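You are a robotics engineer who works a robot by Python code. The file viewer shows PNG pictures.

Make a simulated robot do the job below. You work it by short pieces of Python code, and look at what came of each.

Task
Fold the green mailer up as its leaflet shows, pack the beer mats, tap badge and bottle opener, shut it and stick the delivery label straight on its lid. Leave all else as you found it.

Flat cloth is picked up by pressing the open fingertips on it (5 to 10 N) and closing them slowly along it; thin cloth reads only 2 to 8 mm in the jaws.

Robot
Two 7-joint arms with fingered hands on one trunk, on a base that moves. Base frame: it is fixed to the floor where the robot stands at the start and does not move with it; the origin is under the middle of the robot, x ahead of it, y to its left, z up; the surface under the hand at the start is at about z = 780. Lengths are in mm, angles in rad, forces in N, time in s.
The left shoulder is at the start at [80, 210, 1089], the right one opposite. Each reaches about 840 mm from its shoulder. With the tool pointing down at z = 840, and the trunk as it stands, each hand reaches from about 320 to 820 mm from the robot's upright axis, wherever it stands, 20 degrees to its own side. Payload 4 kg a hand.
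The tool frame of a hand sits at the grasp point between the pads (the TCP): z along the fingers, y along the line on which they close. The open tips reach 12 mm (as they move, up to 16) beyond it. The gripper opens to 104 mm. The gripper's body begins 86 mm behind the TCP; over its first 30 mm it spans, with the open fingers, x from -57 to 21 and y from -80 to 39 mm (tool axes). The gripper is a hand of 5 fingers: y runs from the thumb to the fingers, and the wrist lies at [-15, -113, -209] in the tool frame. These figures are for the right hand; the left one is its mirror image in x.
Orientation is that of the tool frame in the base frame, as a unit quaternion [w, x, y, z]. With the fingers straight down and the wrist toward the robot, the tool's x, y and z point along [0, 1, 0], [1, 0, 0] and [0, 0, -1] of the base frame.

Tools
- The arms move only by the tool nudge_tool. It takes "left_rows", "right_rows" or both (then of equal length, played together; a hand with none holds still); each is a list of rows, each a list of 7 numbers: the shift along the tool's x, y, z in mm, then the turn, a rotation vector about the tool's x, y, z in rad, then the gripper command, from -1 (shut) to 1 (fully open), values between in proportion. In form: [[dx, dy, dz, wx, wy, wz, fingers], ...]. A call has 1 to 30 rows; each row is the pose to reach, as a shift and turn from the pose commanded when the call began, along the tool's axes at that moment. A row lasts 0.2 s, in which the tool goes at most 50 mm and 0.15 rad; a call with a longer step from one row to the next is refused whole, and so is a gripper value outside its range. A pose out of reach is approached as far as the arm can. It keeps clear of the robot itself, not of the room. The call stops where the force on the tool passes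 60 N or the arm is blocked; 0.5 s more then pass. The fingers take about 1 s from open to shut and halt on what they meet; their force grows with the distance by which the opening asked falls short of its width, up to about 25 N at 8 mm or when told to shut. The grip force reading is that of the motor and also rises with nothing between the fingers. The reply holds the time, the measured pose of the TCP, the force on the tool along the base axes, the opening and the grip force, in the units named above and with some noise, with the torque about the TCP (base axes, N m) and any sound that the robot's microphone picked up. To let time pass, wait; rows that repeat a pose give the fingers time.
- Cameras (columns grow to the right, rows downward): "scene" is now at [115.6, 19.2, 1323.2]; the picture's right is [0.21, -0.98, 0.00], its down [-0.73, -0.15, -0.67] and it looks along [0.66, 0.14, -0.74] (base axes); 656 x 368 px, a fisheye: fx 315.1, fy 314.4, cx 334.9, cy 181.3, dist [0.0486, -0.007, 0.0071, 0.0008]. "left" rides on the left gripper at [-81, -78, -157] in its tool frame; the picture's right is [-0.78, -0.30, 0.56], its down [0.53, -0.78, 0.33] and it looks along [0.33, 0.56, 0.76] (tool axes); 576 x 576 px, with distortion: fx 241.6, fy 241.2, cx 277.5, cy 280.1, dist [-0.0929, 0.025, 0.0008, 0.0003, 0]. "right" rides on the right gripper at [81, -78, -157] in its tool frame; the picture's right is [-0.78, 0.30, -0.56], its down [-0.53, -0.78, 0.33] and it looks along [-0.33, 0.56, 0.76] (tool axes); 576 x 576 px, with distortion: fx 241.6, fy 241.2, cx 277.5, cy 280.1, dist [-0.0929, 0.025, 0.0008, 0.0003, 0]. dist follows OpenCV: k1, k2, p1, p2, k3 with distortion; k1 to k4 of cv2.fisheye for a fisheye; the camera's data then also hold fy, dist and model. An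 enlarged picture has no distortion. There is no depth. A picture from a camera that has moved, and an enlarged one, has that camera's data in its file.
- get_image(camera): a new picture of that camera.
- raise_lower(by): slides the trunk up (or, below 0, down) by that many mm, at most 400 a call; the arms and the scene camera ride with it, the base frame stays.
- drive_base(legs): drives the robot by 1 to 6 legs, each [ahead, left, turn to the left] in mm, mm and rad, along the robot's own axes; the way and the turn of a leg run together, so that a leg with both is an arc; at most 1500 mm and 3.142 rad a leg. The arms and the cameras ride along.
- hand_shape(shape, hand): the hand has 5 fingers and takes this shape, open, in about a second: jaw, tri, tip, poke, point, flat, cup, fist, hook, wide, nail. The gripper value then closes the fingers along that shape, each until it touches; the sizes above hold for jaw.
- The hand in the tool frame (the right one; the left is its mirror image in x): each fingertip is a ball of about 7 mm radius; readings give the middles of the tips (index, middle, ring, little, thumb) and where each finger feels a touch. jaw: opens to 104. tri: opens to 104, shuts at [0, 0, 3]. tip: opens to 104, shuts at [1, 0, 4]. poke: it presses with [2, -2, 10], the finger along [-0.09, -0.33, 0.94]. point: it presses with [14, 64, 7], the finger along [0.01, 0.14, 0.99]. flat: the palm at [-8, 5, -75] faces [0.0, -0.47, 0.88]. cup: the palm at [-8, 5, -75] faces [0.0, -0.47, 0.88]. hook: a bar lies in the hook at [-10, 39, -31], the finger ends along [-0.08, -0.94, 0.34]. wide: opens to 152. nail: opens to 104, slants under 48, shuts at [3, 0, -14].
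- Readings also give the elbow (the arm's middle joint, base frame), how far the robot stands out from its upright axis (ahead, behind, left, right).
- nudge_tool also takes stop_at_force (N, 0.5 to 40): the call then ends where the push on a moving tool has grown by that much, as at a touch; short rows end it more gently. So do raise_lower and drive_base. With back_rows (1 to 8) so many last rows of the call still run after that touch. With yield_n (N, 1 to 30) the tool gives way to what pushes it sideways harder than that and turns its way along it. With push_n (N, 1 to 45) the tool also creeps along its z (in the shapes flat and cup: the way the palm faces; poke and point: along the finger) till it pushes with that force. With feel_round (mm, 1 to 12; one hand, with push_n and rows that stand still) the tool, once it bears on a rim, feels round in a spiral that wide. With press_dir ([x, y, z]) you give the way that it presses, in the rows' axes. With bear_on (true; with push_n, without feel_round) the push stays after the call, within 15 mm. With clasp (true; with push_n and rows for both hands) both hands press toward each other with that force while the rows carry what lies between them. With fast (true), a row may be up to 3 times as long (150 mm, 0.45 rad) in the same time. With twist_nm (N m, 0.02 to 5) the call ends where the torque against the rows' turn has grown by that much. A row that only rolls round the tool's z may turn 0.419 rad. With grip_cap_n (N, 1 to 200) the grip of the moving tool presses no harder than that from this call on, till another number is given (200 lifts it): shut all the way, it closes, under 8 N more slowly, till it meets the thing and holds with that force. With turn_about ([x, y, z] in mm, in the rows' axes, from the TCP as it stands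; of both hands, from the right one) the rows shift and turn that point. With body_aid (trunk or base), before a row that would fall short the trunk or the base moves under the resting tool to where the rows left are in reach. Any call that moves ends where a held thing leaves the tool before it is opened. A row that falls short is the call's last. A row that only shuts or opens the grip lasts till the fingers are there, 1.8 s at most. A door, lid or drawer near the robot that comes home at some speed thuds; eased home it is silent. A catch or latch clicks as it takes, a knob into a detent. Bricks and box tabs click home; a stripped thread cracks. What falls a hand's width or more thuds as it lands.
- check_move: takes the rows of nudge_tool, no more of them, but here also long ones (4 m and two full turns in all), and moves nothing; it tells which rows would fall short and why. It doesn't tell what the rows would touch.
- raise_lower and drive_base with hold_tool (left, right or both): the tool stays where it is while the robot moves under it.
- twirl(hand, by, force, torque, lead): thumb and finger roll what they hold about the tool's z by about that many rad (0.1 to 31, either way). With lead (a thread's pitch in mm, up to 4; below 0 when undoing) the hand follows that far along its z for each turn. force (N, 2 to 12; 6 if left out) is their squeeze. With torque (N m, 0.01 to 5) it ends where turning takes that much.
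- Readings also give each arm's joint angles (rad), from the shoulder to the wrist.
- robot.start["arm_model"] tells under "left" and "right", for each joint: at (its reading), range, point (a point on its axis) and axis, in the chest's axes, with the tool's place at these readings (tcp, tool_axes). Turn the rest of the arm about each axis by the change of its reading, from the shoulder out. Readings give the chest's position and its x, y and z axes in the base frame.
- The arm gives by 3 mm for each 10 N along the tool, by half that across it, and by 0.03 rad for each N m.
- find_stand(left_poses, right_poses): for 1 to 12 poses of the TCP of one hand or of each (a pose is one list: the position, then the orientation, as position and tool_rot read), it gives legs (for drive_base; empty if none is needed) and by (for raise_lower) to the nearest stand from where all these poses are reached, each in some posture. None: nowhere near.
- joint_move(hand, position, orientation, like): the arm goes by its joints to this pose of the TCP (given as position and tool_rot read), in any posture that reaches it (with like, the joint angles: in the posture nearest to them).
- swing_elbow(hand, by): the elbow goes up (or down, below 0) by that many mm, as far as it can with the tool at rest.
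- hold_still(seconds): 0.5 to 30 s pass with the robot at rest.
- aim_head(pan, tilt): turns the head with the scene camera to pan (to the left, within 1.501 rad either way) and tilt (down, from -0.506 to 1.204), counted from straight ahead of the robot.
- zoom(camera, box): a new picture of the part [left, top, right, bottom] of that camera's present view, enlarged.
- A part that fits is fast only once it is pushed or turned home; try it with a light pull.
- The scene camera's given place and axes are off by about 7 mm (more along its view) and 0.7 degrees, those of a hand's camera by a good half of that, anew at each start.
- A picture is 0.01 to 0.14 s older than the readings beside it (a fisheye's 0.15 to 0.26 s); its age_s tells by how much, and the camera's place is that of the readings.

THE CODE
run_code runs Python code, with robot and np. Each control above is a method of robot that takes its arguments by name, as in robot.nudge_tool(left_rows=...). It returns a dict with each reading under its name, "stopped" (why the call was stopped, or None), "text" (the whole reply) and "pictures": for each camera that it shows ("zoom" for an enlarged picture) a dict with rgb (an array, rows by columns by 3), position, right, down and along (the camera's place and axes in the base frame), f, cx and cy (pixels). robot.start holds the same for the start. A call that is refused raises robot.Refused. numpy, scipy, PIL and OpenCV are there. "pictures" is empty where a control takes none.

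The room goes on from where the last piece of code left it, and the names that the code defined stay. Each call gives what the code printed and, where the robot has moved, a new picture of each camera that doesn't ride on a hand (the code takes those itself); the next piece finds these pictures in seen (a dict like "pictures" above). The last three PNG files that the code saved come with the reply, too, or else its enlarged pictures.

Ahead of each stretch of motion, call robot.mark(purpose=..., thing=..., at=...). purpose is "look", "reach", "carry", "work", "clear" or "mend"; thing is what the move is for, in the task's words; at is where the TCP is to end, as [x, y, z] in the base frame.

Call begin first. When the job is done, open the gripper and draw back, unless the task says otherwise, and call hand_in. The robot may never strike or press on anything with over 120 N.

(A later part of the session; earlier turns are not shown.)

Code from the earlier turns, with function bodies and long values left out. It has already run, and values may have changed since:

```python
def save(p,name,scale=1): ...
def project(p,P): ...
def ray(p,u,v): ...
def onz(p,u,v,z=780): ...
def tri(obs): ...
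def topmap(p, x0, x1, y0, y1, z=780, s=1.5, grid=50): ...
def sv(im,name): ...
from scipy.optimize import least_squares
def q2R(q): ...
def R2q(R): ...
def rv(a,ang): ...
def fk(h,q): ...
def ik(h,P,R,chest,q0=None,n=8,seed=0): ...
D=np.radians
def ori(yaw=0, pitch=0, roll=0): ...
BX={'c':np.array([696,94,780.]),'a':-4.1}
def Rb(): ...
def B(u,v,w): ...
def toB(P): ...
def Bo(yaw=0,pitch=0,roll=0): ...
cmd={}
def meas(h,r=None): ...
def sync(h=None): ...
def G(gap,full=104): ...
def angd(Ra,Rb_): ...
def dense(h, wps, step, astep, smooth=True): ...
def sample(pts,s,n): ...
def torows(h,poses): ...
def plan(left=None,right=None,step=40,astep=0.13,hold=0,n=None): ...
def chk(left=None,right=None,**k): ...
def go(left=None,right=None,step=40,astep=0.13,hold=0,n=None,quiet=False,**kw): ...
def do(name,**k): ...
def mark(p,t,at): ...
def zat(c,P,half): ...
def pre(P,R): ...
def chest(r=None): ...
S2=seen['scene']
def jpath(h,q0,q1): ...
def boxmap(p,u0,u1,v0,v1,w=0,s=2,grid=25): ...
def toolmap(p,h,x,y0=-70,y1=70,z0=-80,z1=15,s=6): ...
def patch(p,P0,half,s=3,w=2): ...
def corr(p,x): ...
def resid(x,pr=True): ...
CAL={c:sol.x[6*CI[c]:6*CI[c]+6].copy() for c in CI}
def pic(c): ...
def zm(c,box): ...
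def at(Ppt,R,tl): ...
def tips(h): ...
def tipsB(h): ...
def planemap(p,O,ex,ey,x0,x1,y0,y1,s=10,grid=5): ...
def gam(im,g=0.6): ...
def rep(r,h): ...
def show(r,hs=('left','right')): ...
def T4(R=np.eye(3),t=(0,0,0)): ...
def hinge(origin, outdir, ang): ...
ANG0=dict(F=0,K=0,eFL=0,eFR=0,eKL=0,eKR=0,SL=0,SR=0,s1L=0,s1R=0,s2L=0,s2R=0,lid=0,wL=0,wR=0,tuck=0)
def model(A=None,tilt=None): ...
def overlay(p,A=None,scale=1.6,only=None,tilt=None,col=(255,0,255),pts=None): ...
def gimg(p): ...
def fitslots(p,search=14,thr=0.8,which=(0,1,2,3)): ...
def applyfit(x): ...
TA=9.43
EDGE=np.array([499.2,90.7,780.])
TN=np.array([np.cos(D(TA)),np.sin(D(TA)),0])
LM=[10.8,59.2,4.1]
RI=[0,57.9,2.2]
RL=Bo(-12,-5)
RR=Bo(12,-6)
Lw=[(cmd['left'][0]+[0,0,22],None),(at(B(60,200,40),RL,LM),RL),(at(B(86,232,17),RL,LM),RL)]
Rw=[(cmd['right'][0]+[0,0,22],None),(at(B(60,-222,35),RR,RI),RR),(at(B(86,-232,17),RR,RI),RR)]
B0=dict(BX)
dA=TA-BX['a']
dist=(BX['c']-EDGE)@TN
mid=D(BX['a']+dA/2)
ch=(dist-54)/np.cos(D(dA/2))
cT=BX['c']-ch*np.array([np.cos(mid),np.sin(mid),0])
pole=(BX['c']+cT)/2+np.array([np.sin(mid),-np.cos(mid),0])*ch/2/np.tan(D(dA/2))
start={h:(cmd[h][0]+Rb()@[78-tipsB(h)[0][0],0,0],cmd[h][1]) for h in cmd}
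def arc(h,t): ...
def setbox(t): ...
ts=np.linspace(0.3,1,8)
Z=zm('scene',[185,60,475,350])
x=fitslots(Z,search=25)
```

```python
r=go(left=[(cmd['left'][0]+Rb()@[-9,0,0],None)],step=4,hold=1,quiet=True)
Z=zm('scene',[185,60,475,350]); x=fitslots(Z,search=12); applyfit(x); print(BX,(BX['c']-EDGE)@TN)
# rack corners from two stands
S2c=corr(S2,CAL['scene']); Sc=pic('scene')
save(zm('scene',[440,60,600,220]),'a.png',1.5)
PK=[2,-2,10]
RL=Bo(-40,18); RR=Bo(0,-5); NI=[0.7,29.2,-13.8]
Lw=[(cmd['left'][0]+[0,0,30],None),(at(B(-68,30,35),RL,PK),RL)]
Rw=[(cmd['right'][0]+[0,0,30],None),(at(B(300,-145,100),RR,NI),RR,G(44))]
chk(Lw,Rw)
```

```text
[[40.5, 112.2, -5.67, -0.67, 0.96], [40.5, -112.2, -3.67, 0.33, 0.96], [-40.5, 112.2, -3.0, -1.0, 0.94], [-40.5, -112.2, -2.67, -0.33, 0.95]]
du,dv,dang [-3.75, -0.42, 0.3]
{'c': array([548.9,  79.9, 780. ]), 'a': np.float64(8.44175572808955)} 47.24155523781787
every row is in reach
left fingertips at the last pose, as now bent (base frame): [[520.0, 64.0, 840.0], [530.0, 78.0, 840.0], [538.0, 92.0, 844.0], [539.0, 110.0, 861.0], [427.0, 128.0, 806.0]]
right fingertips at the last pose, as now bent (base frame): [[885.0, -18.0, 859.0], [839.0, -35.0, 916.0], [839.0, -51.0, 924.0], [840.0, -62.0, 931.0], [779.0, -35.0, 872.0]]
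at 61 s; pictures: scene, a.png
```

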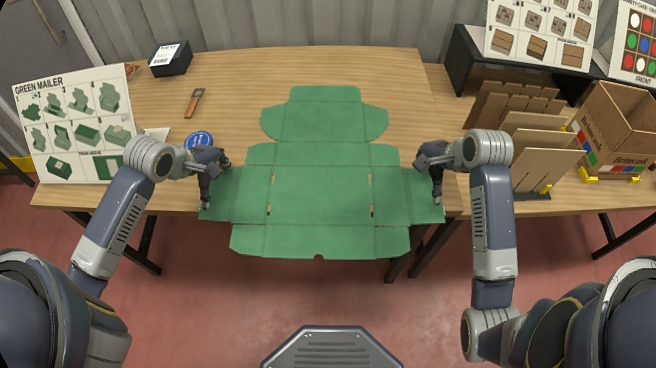

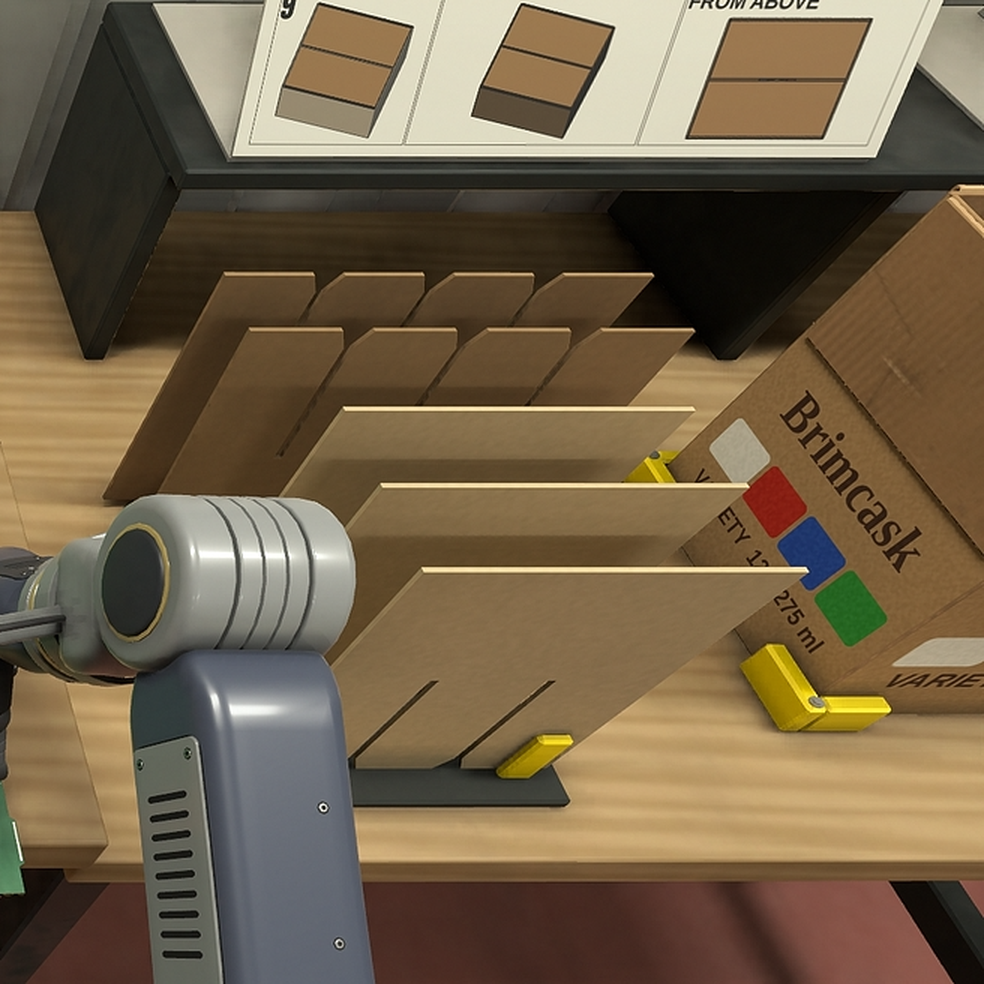

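```python
sync()
mark('reach','green mailer bottom overhang and lid wing',at(B(-69,30,12),RL,PK))
r=go([(cmd['left'][0]+[0,0,32],None)],[(cmd['right'][0]+[0,0,32],None)],quiet=True)
r=do('hand_shape',shape='poke',hand='left')
Lw=[(at(B(-40,120,45),Bo(-20,8),PK),Bo(-20,8)),(at(B(-69,30,16),RL,PK),RL)]
Rw=[(at(B(290,-145,135),RR,NI),RR,G(44))]
r=go(Lw,Rw,hold=1); print(r['left_fingertips'])
Z=zm('scene',[185,60,475,350]); sv(overlay(Z),'a.png')
save(zm('scene',[440,60,600,220]),'b.png',1.5)
```

```text
t 65.5 stopped: 
  left B [-71.3  28.8  27.4] F_B [-0.7  0.3 -1. ] T [0.02, -0.01, -0.07] gap 0.0 gf 0.0 elbow [100. 387. 937.] q [ 1.56  0.65 -2.21  2.06  0.39 -0.68  0.14]
   touch None meanF None idx,thumb [-72.7  25.5  24.4] [-87.2  34.3  65.1] []
  right B [ 262.  -146.6  121.9] F_B [-0.6 -0.3 -0.2] T [0.02, 0.01, 0.02] gap 44.5 gf 0.1 elbow [ 477. -182. 1040.] q [ 0.    1.19 -0.46  0.65  0.27 -1.25  0.29]
   touch None meanF None idx,thumb [ 291.8 -145.7  133.4] [ 233.7 -144.9  140.1] []
[[-3.4, 0.1, 3.2], [8.9, -2.7, -46.9], [25.0, -7.8, -54.9], [37.4, -9.1, -61.4], [-6.1, -3.3, -40.7]]
at 65 s; pictures: scene, a.png, b.png
```

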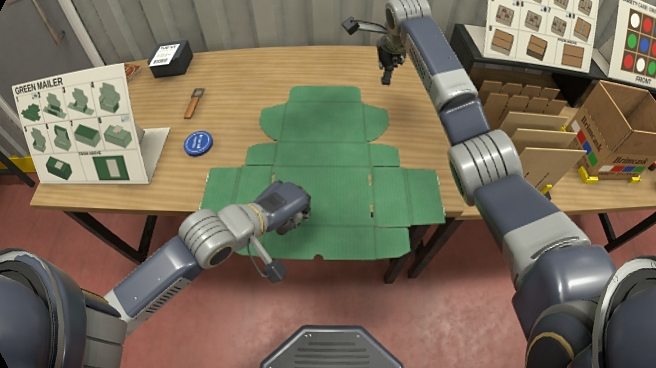

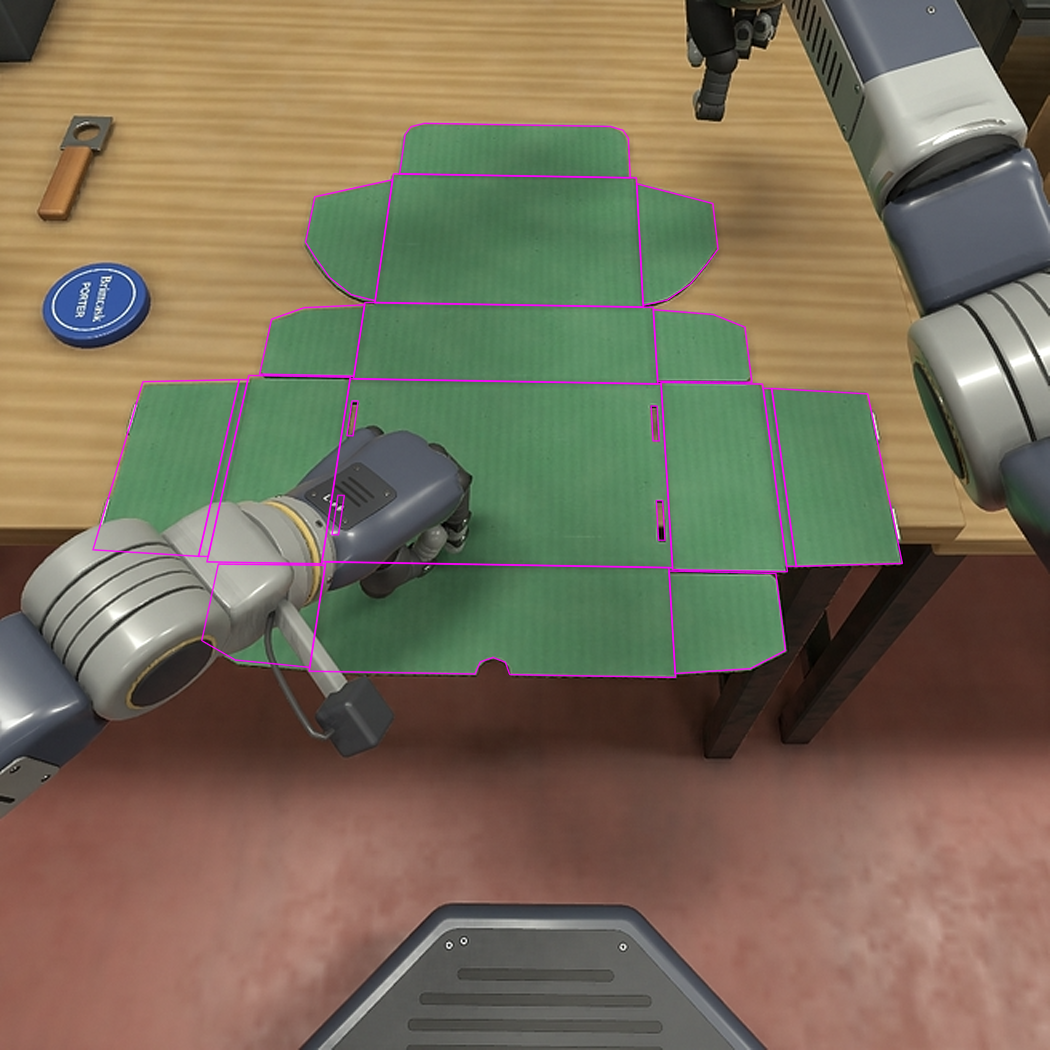

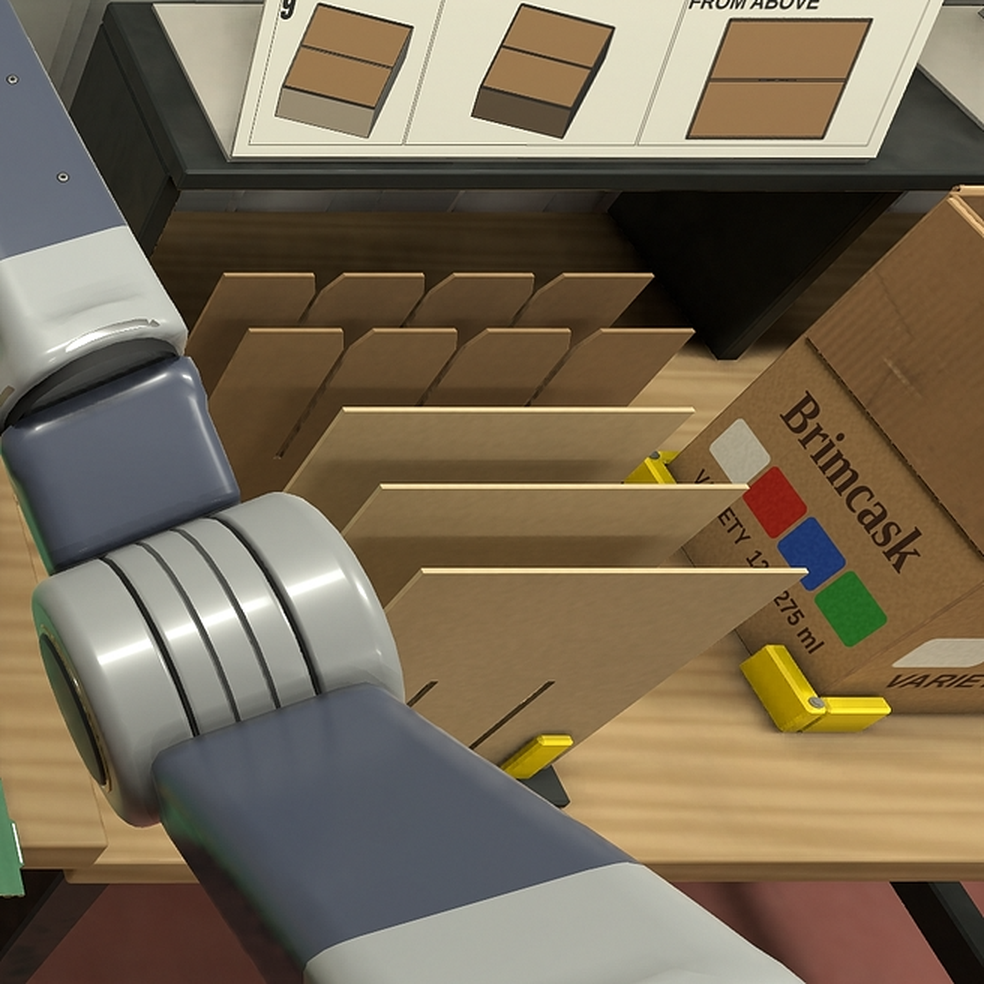

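```python
sync(); LI=[-3.4,0.1,3.2]
mark('work','green mailer bottom overhang (tip the blank)',at(B(-69,25,3),RL,LI))
r=go(left=[(at(B(-69,25,12),RL,LI),RL)],step=7,quiet=True)
r=go(left=[(at(B(-69,25,3),RL,LI),RL)],step=1.5,hold=3)
def tiltM(th,u0=-47): return T4(t=(u0,0,-1))@T4(rv([0,1,0],-D(th)))@T4(t=(-u0,0,1))
Z=zm('scene',[185,50,475,340]); sv(overlay(Z),'a.png'); pr_=pic('right'); sv(overlay(pr_),'b.png'); pl_=pic('left'); sv(overlay(pl_),'c.png')
```

```text
t 68.2 stopped: 
  left B [-69.5  28.2   9. ] F_B [-0.3  1.1  6.6] T [-0.04, 0.0, 0.04] gap 0.0 gf 0.0 elbow [ 99. 384. 937.] q [ 1.57  0.64 -2.24  2.    0.37 -0.61  0.14]
   touch [[-1.0, 3.8, 10.7], None, None, None, None] meanF [-0.5  1.1  6.1] idx,thumb [-69.7  25.8   6.3] [-86.   34.5  46.6] []
at 68 s; pictures: scene, a.png, b.png, c.png
```

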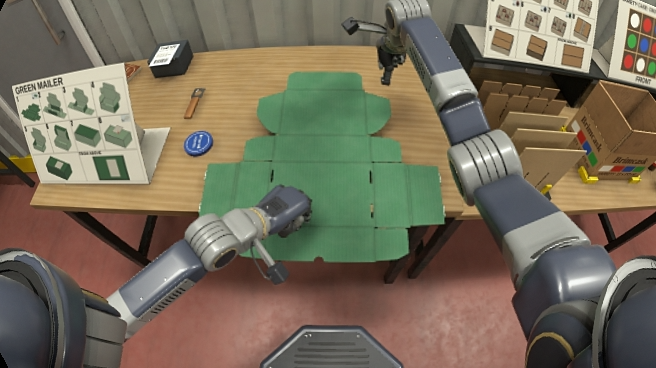

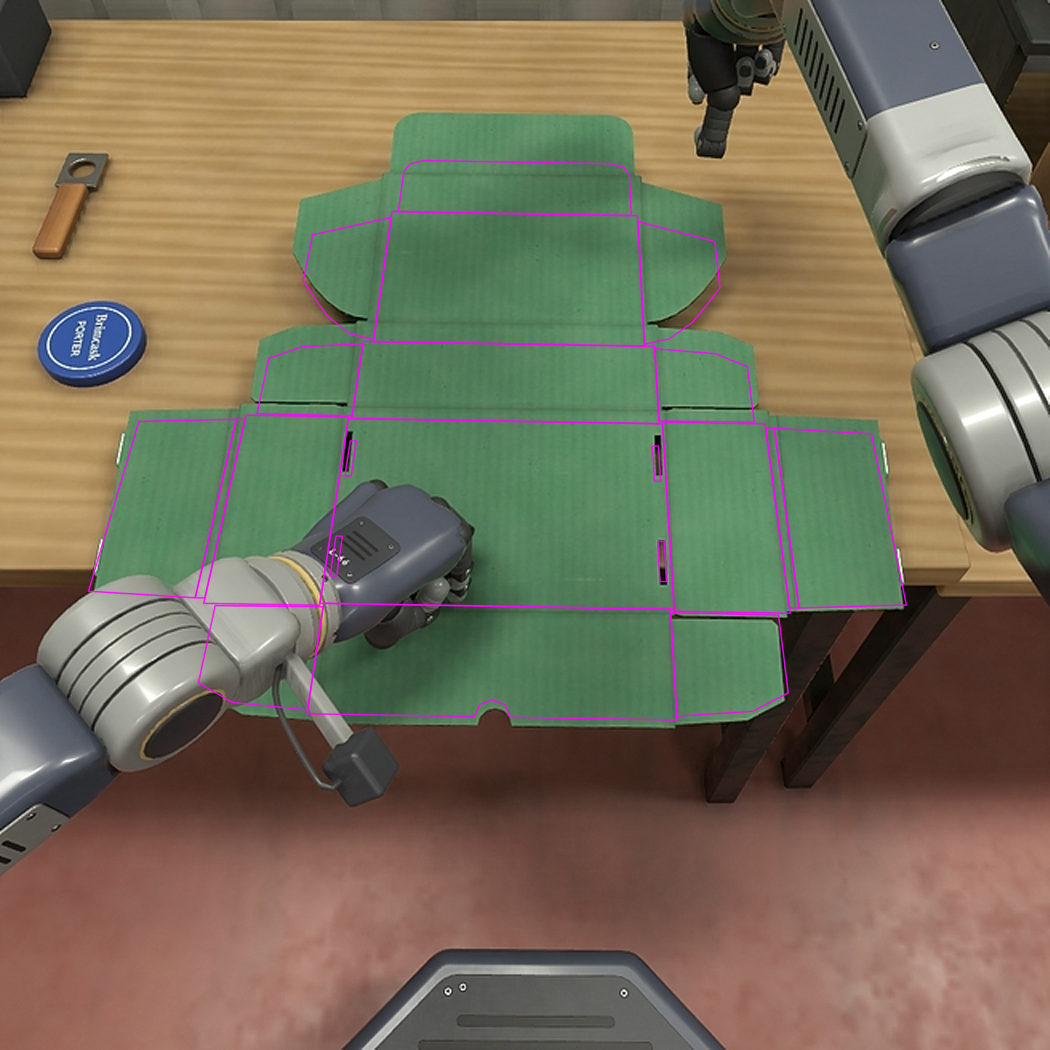

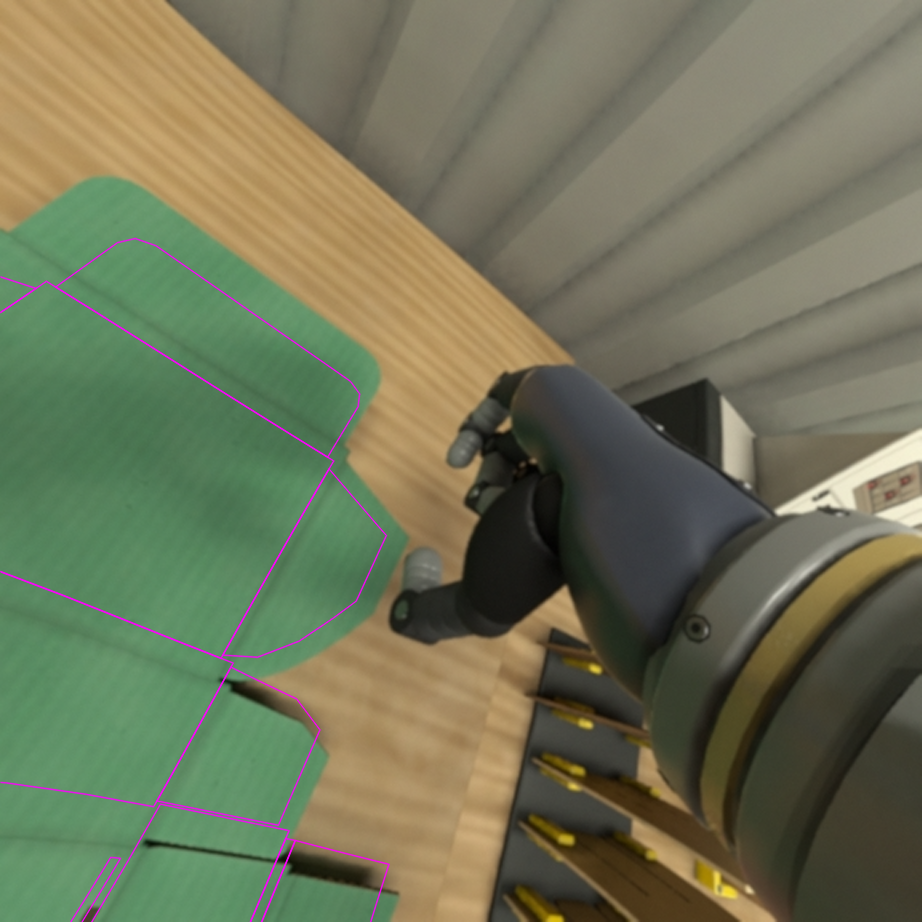

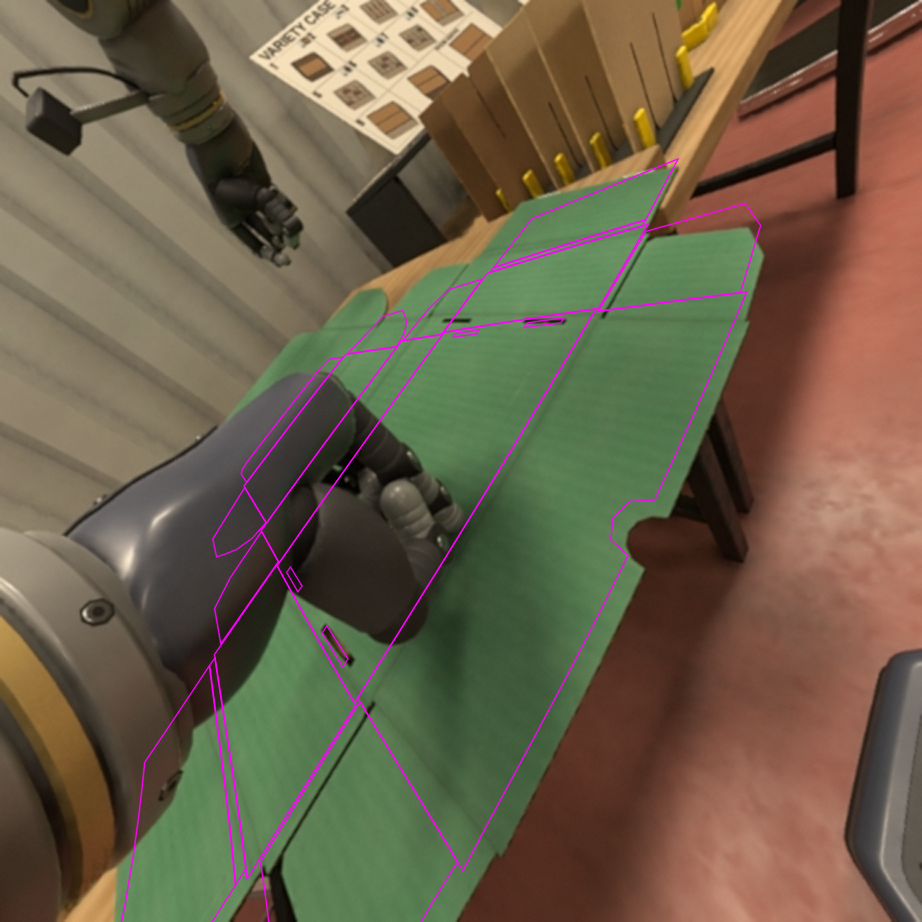

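```python
def fit(obs,free,A=None,scale=1.6,verbose=True,x0=None):
    # obs: (picture, panel, vertex, col, row) in overlay pixels; free: crease names and/or du,dv,da,tilt
    A=dict(A or {}); keep=dict(BX); full=dict(ANG0); full.update(A)
    def unpack(x):
        d=dict(zip(free,x)); BX.update(keep); BX['c']=B(d.get('du',0),d.get('dv',0),0); BX['a']=keep['a']+d.get('da',0)
        a=dict(full); a.update({k:v for k,v in d.items() if k in ANG0}); return a,(tiltM(d['tilt']) if 'tilt' in d else None)
    def res(x):
        a,t=unpack(x); m=model(a,t); return np.concatenate([(project(p,m[n][i])+0.5)*scale-0.5-[u,v] for p,n,i,u,v in obs])
    s=least_squares(res,x0 if x0 is not None else [full.get(k,0.) for k in free]); BX.update(keep)
    d=dict(zip(free,np.round(s.x,1).tolist()))
    if verbose: print(d,'res px',np.round(s.fun,0).tolist())
    return d
d=fit([(Z,'wR',5,723,206),(Z,'wL',5,300,199),(Z,'s2R',2,878,421),(Z,'s2L',1,131,411),(Z,'F',1,312,720),(Z,'F',7,675,727),(pr_,'wR',5,408,538),(pr_,'s2R',2,399,892),(pr_,'lid',1,348,449)][:4]+[(Z,'F',7,675,727),(pr_,'wR',5,408,538),(pr_,'s2R',2,399,892),(pr_,'lid',1,348,449)],['tilt','K','du','dv'])
m=model({'K':d['K']},tiltM(d['tilt'])); print([toB(p) for p in m['wR']])
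sv(overlay(Z,{'K':d['K']},tilt=tiltM(d['tilt'])),'a.png')
```

```text
{'tilt': 9.4, 'K': -2.5, 'du': -1.7, 'dv': 0.0} res px [-0.0, 0.0, 1.0, 0.0, 1.0, 1.0, -2.0, -2.0, -2.0, 2.0, 0.0, -1.0, -1.0, -2.0, 2.0, 2.0]
[array([ 152.1, -108. ,   30.5]), array([ 158.1, -128. ,   31.2]), array([ 175.9, -148. ,   33.4]), array([ 197.8, -163. ,   36.1]), array([ 214.7, -173.5,   38.1]), array([ 268.3, -173.5,   44.6]), array([ 291.1, -108. ,   47.3])]
at 68 s; pictures: a.png
```

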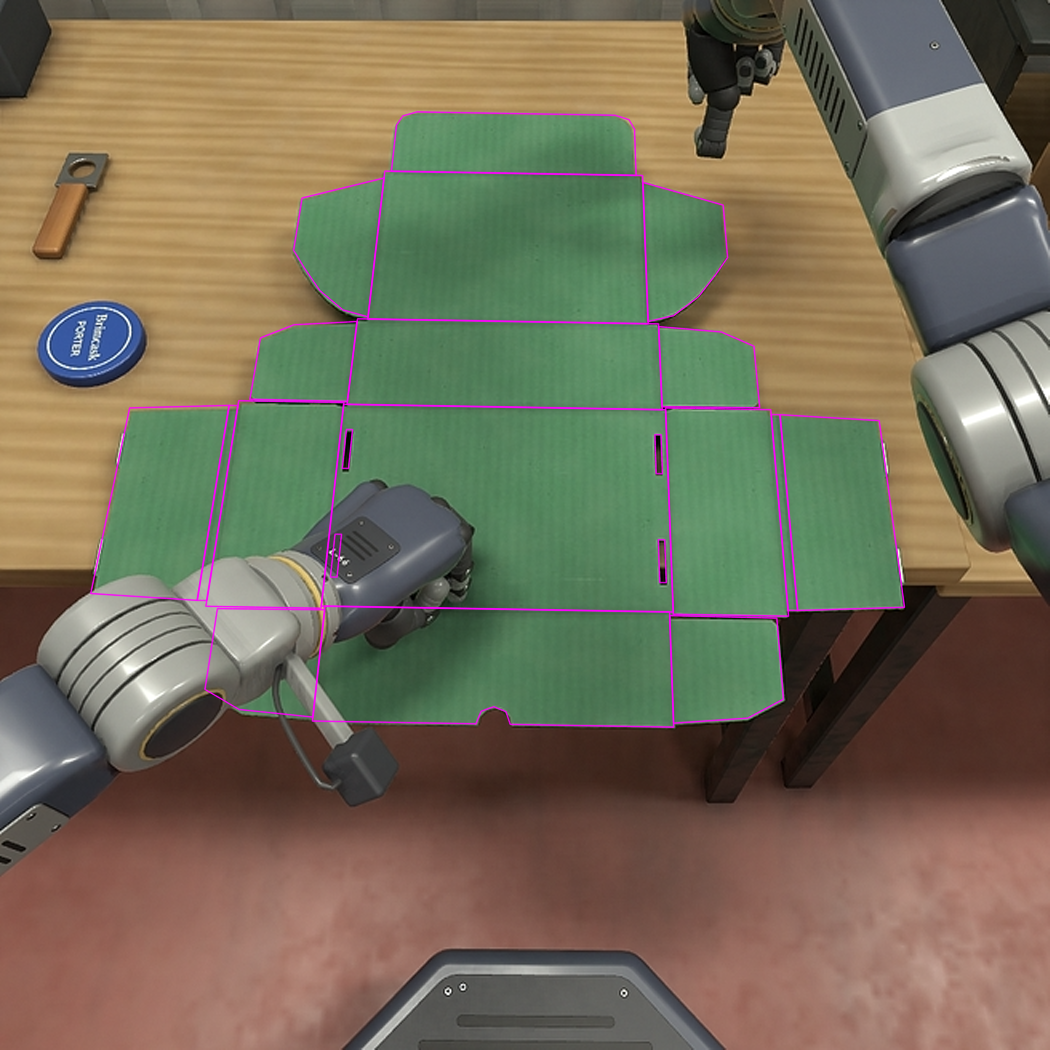

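```python
r=go(left=[(cmd['left'][0]+[0,0,-3.6],None)],step=1.2,hold=2)
Z=zm('scene',[185,30,475,320]); pr_=pic('right'); tl=tiltM(18)
sv(overlay(Z,{'K':-2.5},tilt=tl),'a.png'); sv(overlay(pr_,{'K':-2.5},tilt=tl),'b.png')
```

```text
t 69.3 stopped: 
  left B [-67.7  27.5   6.7] F_B [-0.3  1.1  7.8] T [0.01, 0.0, 0.03] gap 0.0 gf 0.1 elbow [ 98. 386. 936.] q [ 1.57  0.64 -2.24  1.99  0.37 -0.6   0.14]
   touch [[3.1, 3.3, 10.0], None, None, None, None] meanF [-0.9  1.6  6.9] idx,thumb [-68.3  25.3   3.2] [-84.3  33.7  44.3] []
at 69 s; pictures: scene, a.png, b.png
```

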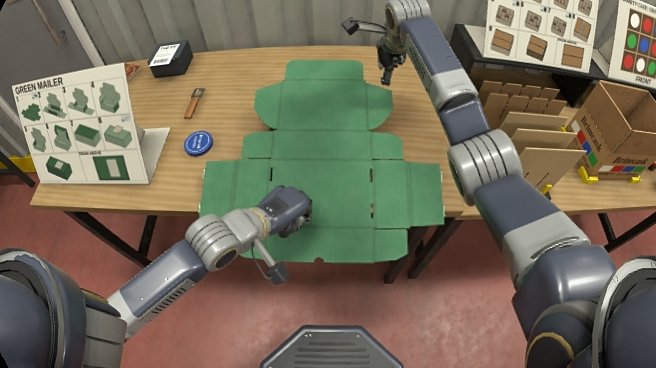

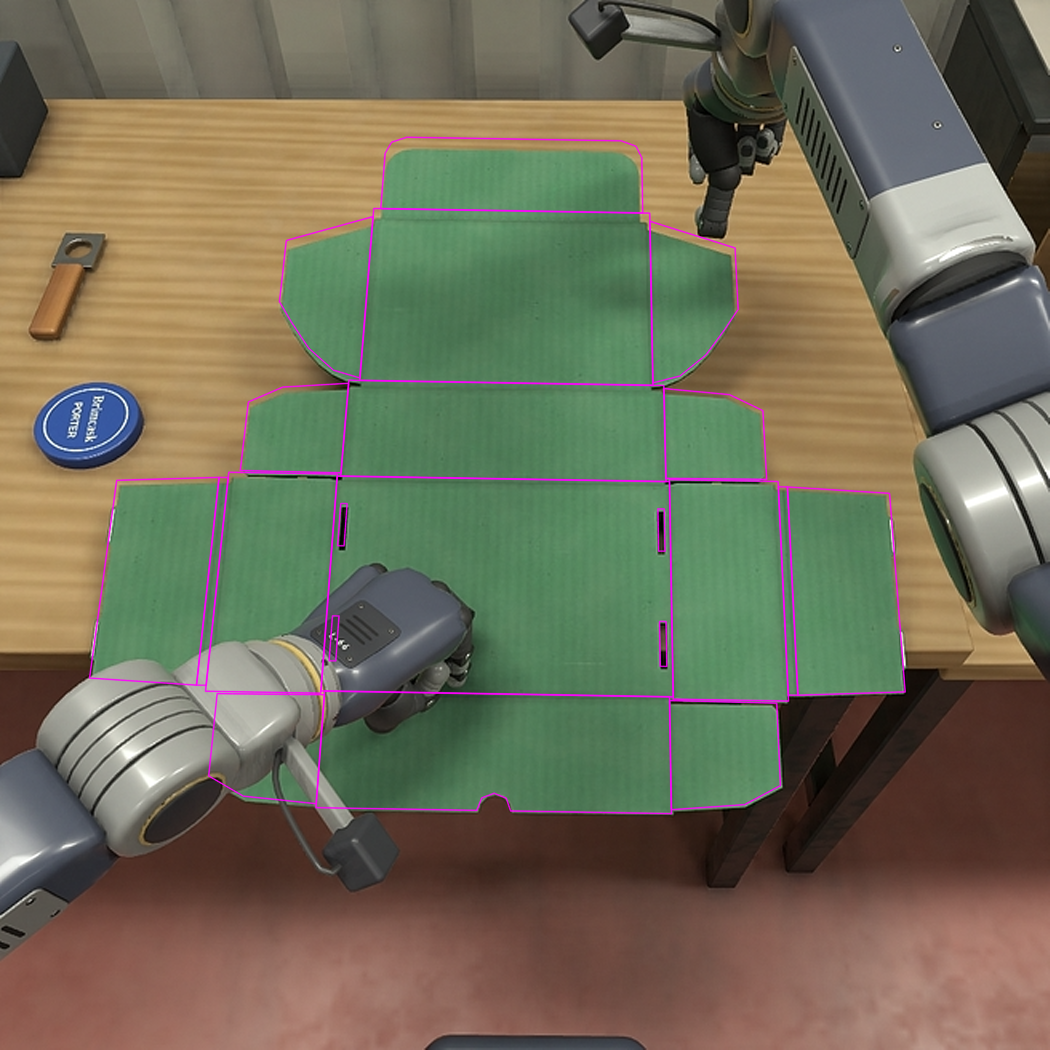

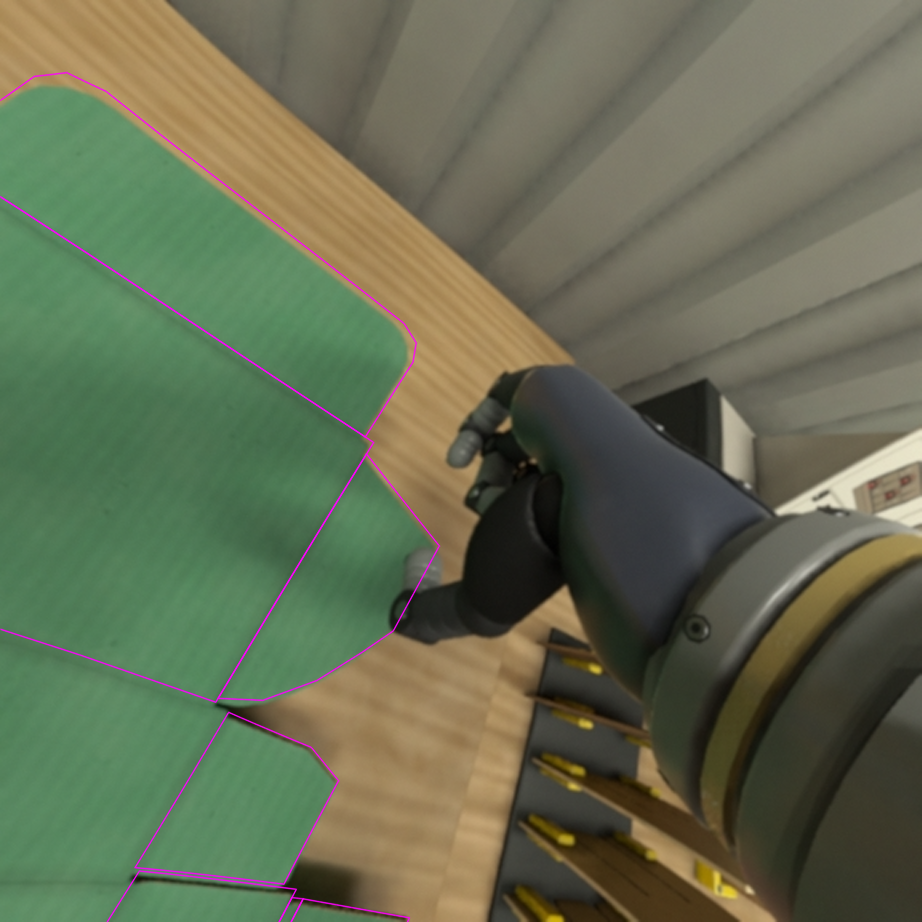

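```python
d=fit([(Z,'wR',5,735,255),(Z,'wL',5,288,247),(Z,'s2R',2,889,495),(Z,'s2L',1,118,485),(Z,'F',7,672,813),(pr_,'s2R',2,408,921),(pr_,'lid',1,371,446)],['tilt','K','du'])
BX['c']=B(d['du'],0,0)
m=model({'K':d['K']},tiltM(d['tilt'],-47-d['du'])); e=toB(m['wR'][6]+(m['wR'][5]-m['wR'][6])*30/65.5); print('edge',e)
sync('right')
def lidarc(c,Rr=195,v=-138):
    a=D(c); p=B(76.5+Rr*np.cos(a)+8*np.sin(a),v,1+Rr*np.sin(a)-8*np.cos(a)); R=Bo(np.interp(c,[25,130],[0,8]),np.interp(c,[25,60,130],[-10,0,22])); return (at(p,R,NI),R)
RR=Bo(0,-10)
Rw=[(at(B(e[0]+15,-138,e[2]+12),RR,NI),RR),(at(B(e[0]+15,-138,e[2]-9),RR,NI),RR),(at(B(e[0]+3,-138,e[2]-12),RR,NI),RR),(at(B(e[0]-8,-138,e[2]-13),RR,NI),RR)]
chk(right=Rw+[lidarc(c) for c in range(30,136,15)],step=50,astep=0.15)
```

```text
{'tilt': 17.5, 'K': -3.6, 'du': -1.9} res px [-2.0, -1.0, -1.0, -1.0, 0.0, 0.0, -2.0, -3.0, -1.0, 3.0, -1.0, -1.0, -2.0, -1.0]
edge [ 272.  -138.    87.4]
every row is in reach
right fingertips at the last pose, as now bent (base frame): [[510.0, -67.0, 924.0], [471.0, -89.0, 942.0], [470.0, -106.0, 949.0], [470.0, -118.0, 955.0], [457.0, -83.0, 903.0]]
at 69 s; pictures: scene
```

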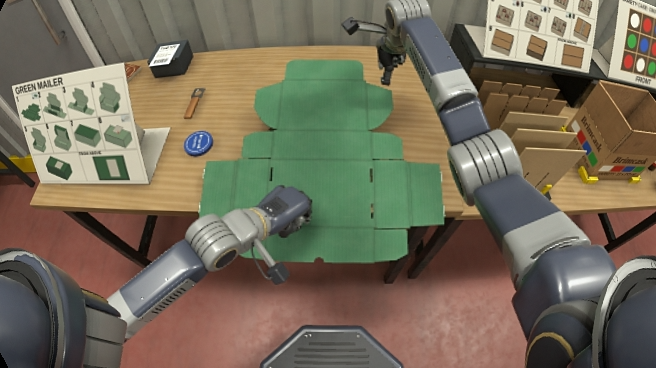

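```python
mark('reach','green mailer lid (right wing edge)',Rw[-1][0])
r=go(right=Rw,step=12,hold=1)
pr_=zat('right',tips('right')[0],110); save(pr_,'a.png',1.5); save(zat('scene',tips('right')[0],45),'b.png',1.3)
```

```text
t 71.4 stopped: 
  right B [ 232.6 -139.4   66.2] F_B [ 3.3 -1.1  0.4] T [0.0, 0.01, 0.0] gap 46.8 gf 0.1 elbow [ 462. -188. 1013.] q [ 0.01  1.08 -0.5   0.7   0.29 -1.25  0.32]
   touch [[0.1, 33.2, -21.7], [-10.4, 30.6, -23.4], None, None, None] meanF None idx,thumb [ 264.2 -138.    73.3] [ 205.7 -137.7   86.5] []
at 72 s; pictures: scene, a.png, b.png
```

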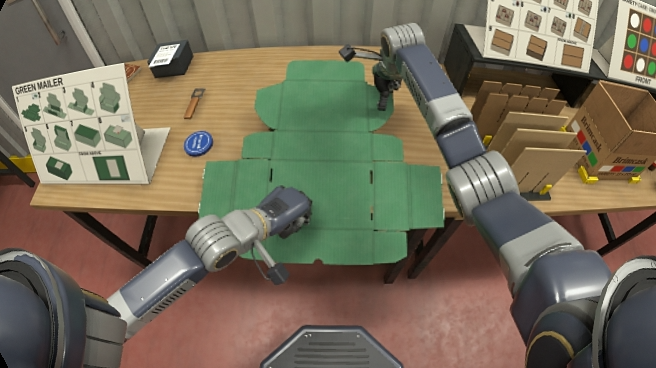

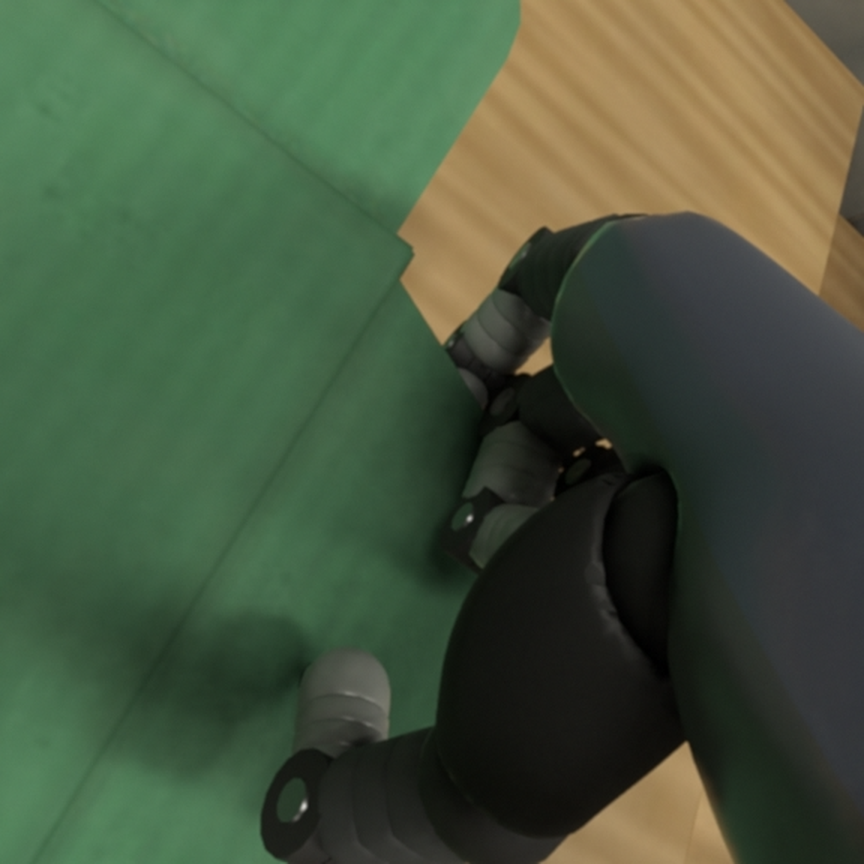

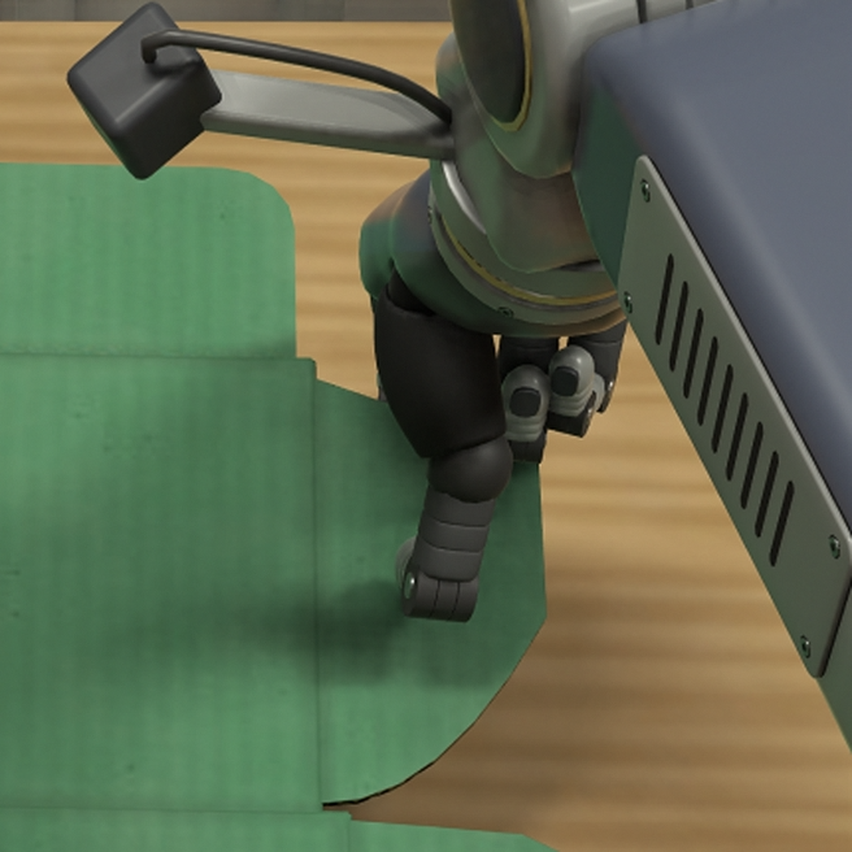

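```python
Z=zm('scene',[185,30,475,320]); tl=tiltM(17.5,-45)
sv(overlay(Z,{'K':-3.6},tilt=tl),'a.png')
```

```text
at 72 s; pictures: a.png
```

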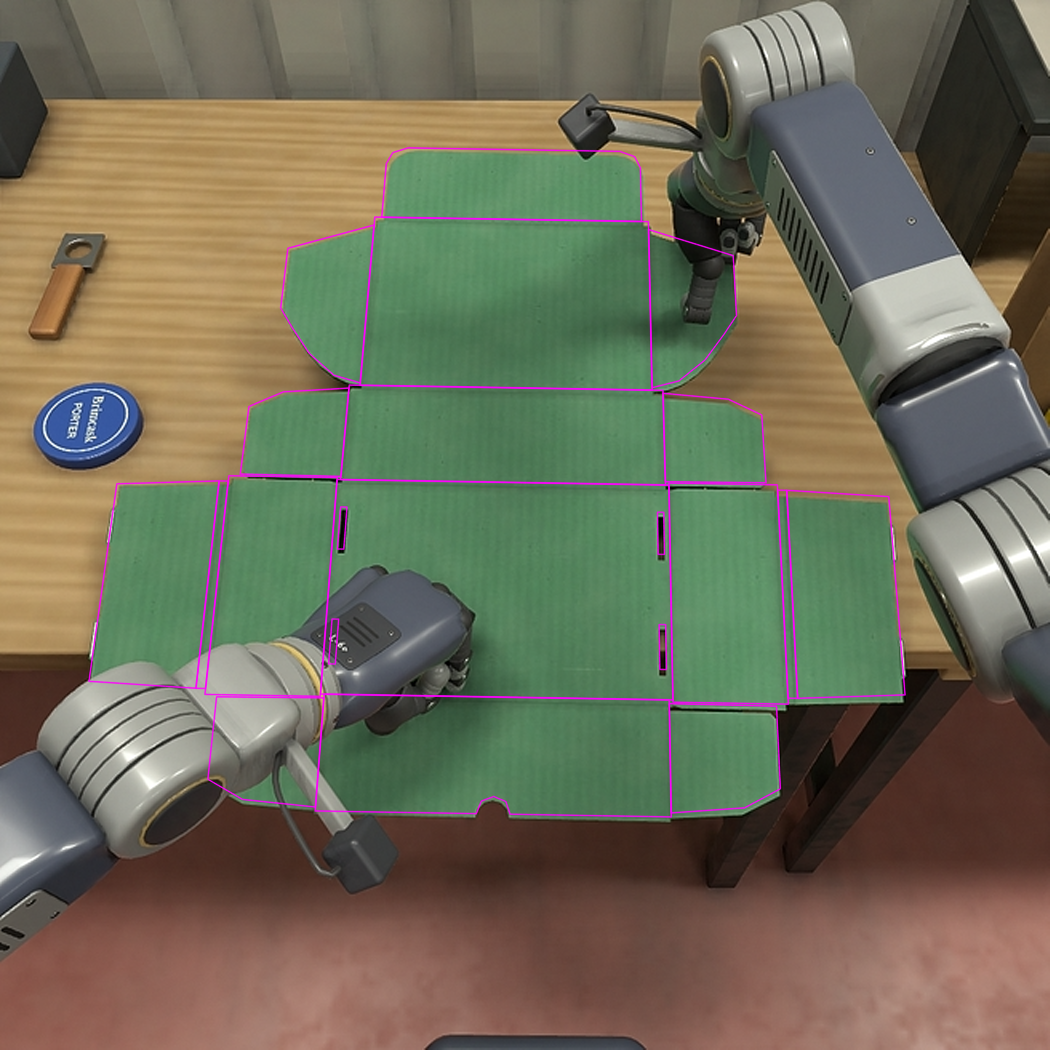

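```python
BX['c']=B(-1.6,0,0); BX['a']-=0.45
sync('left'); RL=Bo(-35,6)
mark('reach','green mailer bottom (hold down)',B(-50,75,20))
r=go(left=[(cmd['left'][0]+[0,0,8],None)],step=4,quiet=True)
r=go(left=[(B(-58,70,45),RL)],step=20,quiet=True)
r=do('hand_shape',shape='flat',hand='left'); show(r); print(r['left_fingertips']); print(tipsB('left'))
Z=zm('scene',[185,30,475,320]); sv(overlay(Z,{'K':-1},tilt=tiltM(15,-43.5)),'a.png')
```

```text
t 74.6 stopped: 
  left B [-57.   69.8  42.1] F_B [ 0.4 -1.   0.3] T [0.01, 0.0, -0.04] gap 0.0 gf 0.0 elbow [135. 389. 937.] q [ 1.36  0.66 -1.88  2.09  0.52 -1.06  0.16]
   touch None meanF None idx,thumb [11.5  8.4 72.2] [-41.6   4.9  92.7] []
  right B [ 235.5 -137.4   66.3] F_B [ 0.4 -0.3 -0.8] T [-0.07, 0.01, -0.02] gap 43.7 gf 0.1 elbow [ 457. -189. 1012.] q [ 0.01  1.07 -0.5   0.71  0.29 -1.26  0.32]
   touch [[0.6, 28.4, -20.2], [-11.4, 28.6, -22.8], None, None, None] meanF None idx,thumb [ 266.2 -136.4   75.1] [ 208.6 -136.1   86.7] []
[[-11.0, 93.9, -20.7], [11.4, 103.5, -16.9], [32.0, 91.7, -16.8], [56.9, 66.9, -28.1], [-44.1, 54.7, -45.5]]
[[ 11.5   8.4  72.2]
 [ 32.5  21.1  69.5]
 [ 34.7  44.7  68.3]
 [ 27.7  79.9  77.2]
 [-41.6   4.9  92.7]]
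at 75 s; pictures: scene, a.png
```

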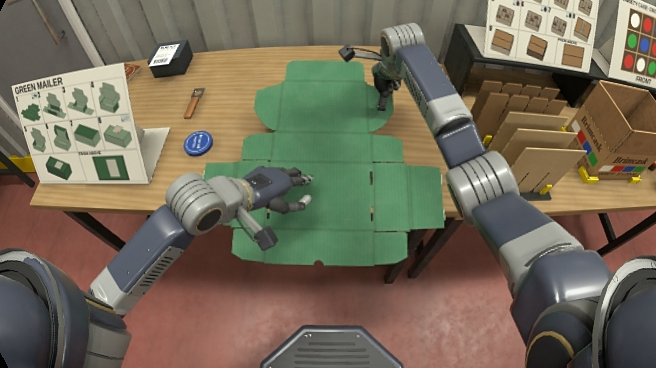

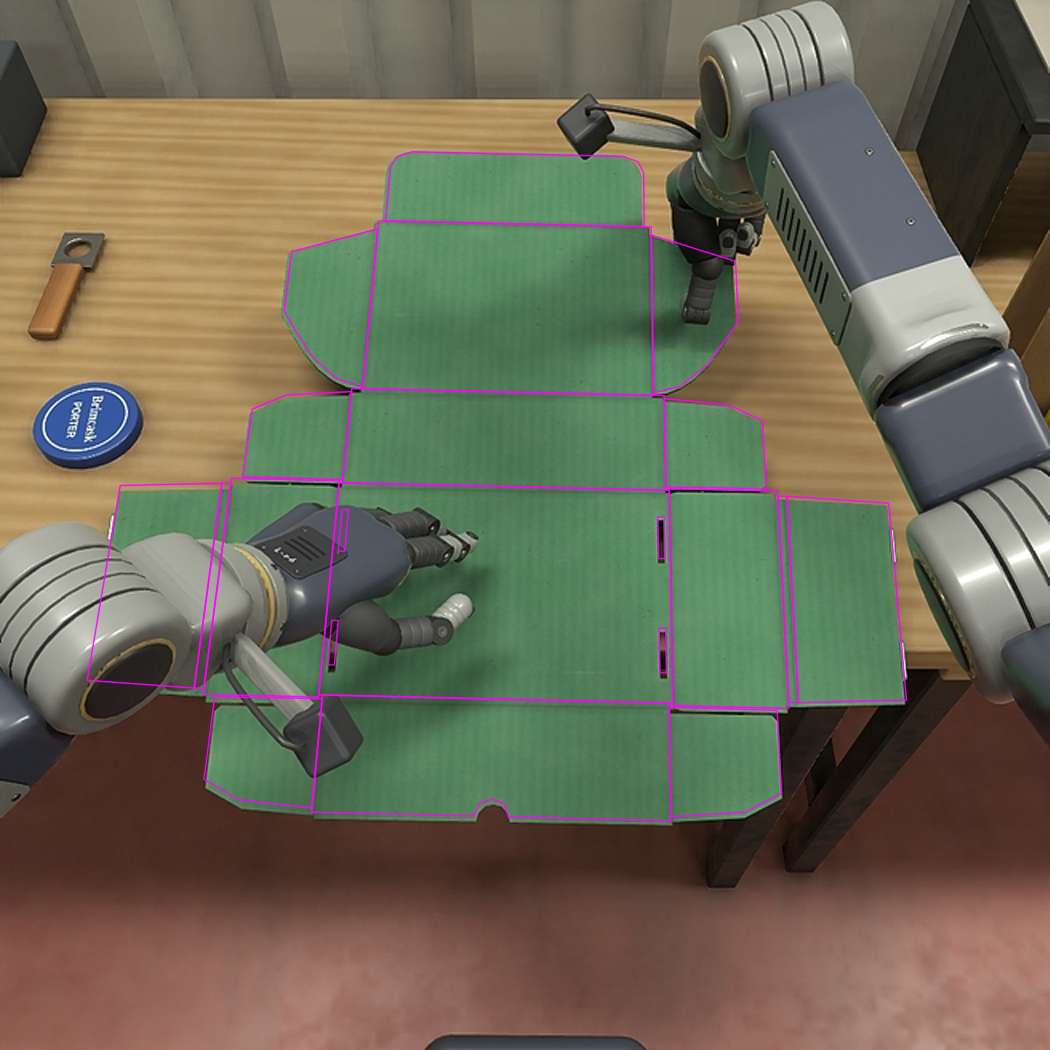

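```python
BX['c']=B(-1.0,0,0); BX['a']+=0.6
sync('left'); LMf=[11.4,103.5,-16.9]
mark('work','green mailer bottom (hold down), back wall',at(B(35,10,6),RL,LMf))
r=go(left=[(at(B(35,10,33),RL,LMf),RL)],step=20,quiet=True)
r=go(left=[(at(B(35,10,6),RL,LMf),RL)],right=[(cmd['right'][0]+Rb()@[-6.5,0,0],None)],step=4,hold=2)
print(tipsB('left'))
Z=zm('scene',[185,30,475,320]); x=fitslots(Z); sv(overlay(Z,{'K':19,'lid':7}),'a.png')
save(zat('right',tips('right')[0],110),'b.png',1.3)
```

```text
t 77.8 stopped: 
  left B [-54.4  59.6 -20.6] F_B [-0.  -0.8  4. ] T [-0.16, -0.39, 0.06] gap 0.0 gf 0.0 elbow [123. 380. 930.] q [ 1.44  0.61 -2.07  1.93  0.42 -0.84  0.15]
   touch [None, [11.3, 107.7, -15.7], None, None, None] meanF [-0.3  0.4  4.2] idx,thumb [13.9 -4.1 16.3] [-37.5  -3.5  33.6] []
  right B [ 226.7 -139.6   65.4] F_B [-0.7  0.  -1.6] T [-0.03, 0.06, 0.01] gap 44.4 gf 0.0 elbow [ 458. -193. 1007.] q [ 0.03  1.05 -0.5   0.76  0.29 -1.28  0.33]
   touch [[1.1, 27.8, -18.0], [-10.1, 28.3, -22.3], None, None, None] meanF [ 0.4 -0.5 -1.2] idx,thumb [ 258.4 -138.9   73.2] [ 199.8 -138.    85.8] []
[[ 13.9  -4.1  16.3]
 [ 37.2   7.2  13. ]
 [ 41.5  31.7  15.2]
 [ 35.2  63.5  23.8]
 [-37.5  -3.5  33.6]]
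[[40.5, -112.2, -6.67, -0.33, 0.94], [-40.5, -112.2, -8.67, 1.0, 0.95]]
du,dv,dang [-5.82, 0.33, -0.94]
at 78 s; pictures: scene, a.png, b.png
```

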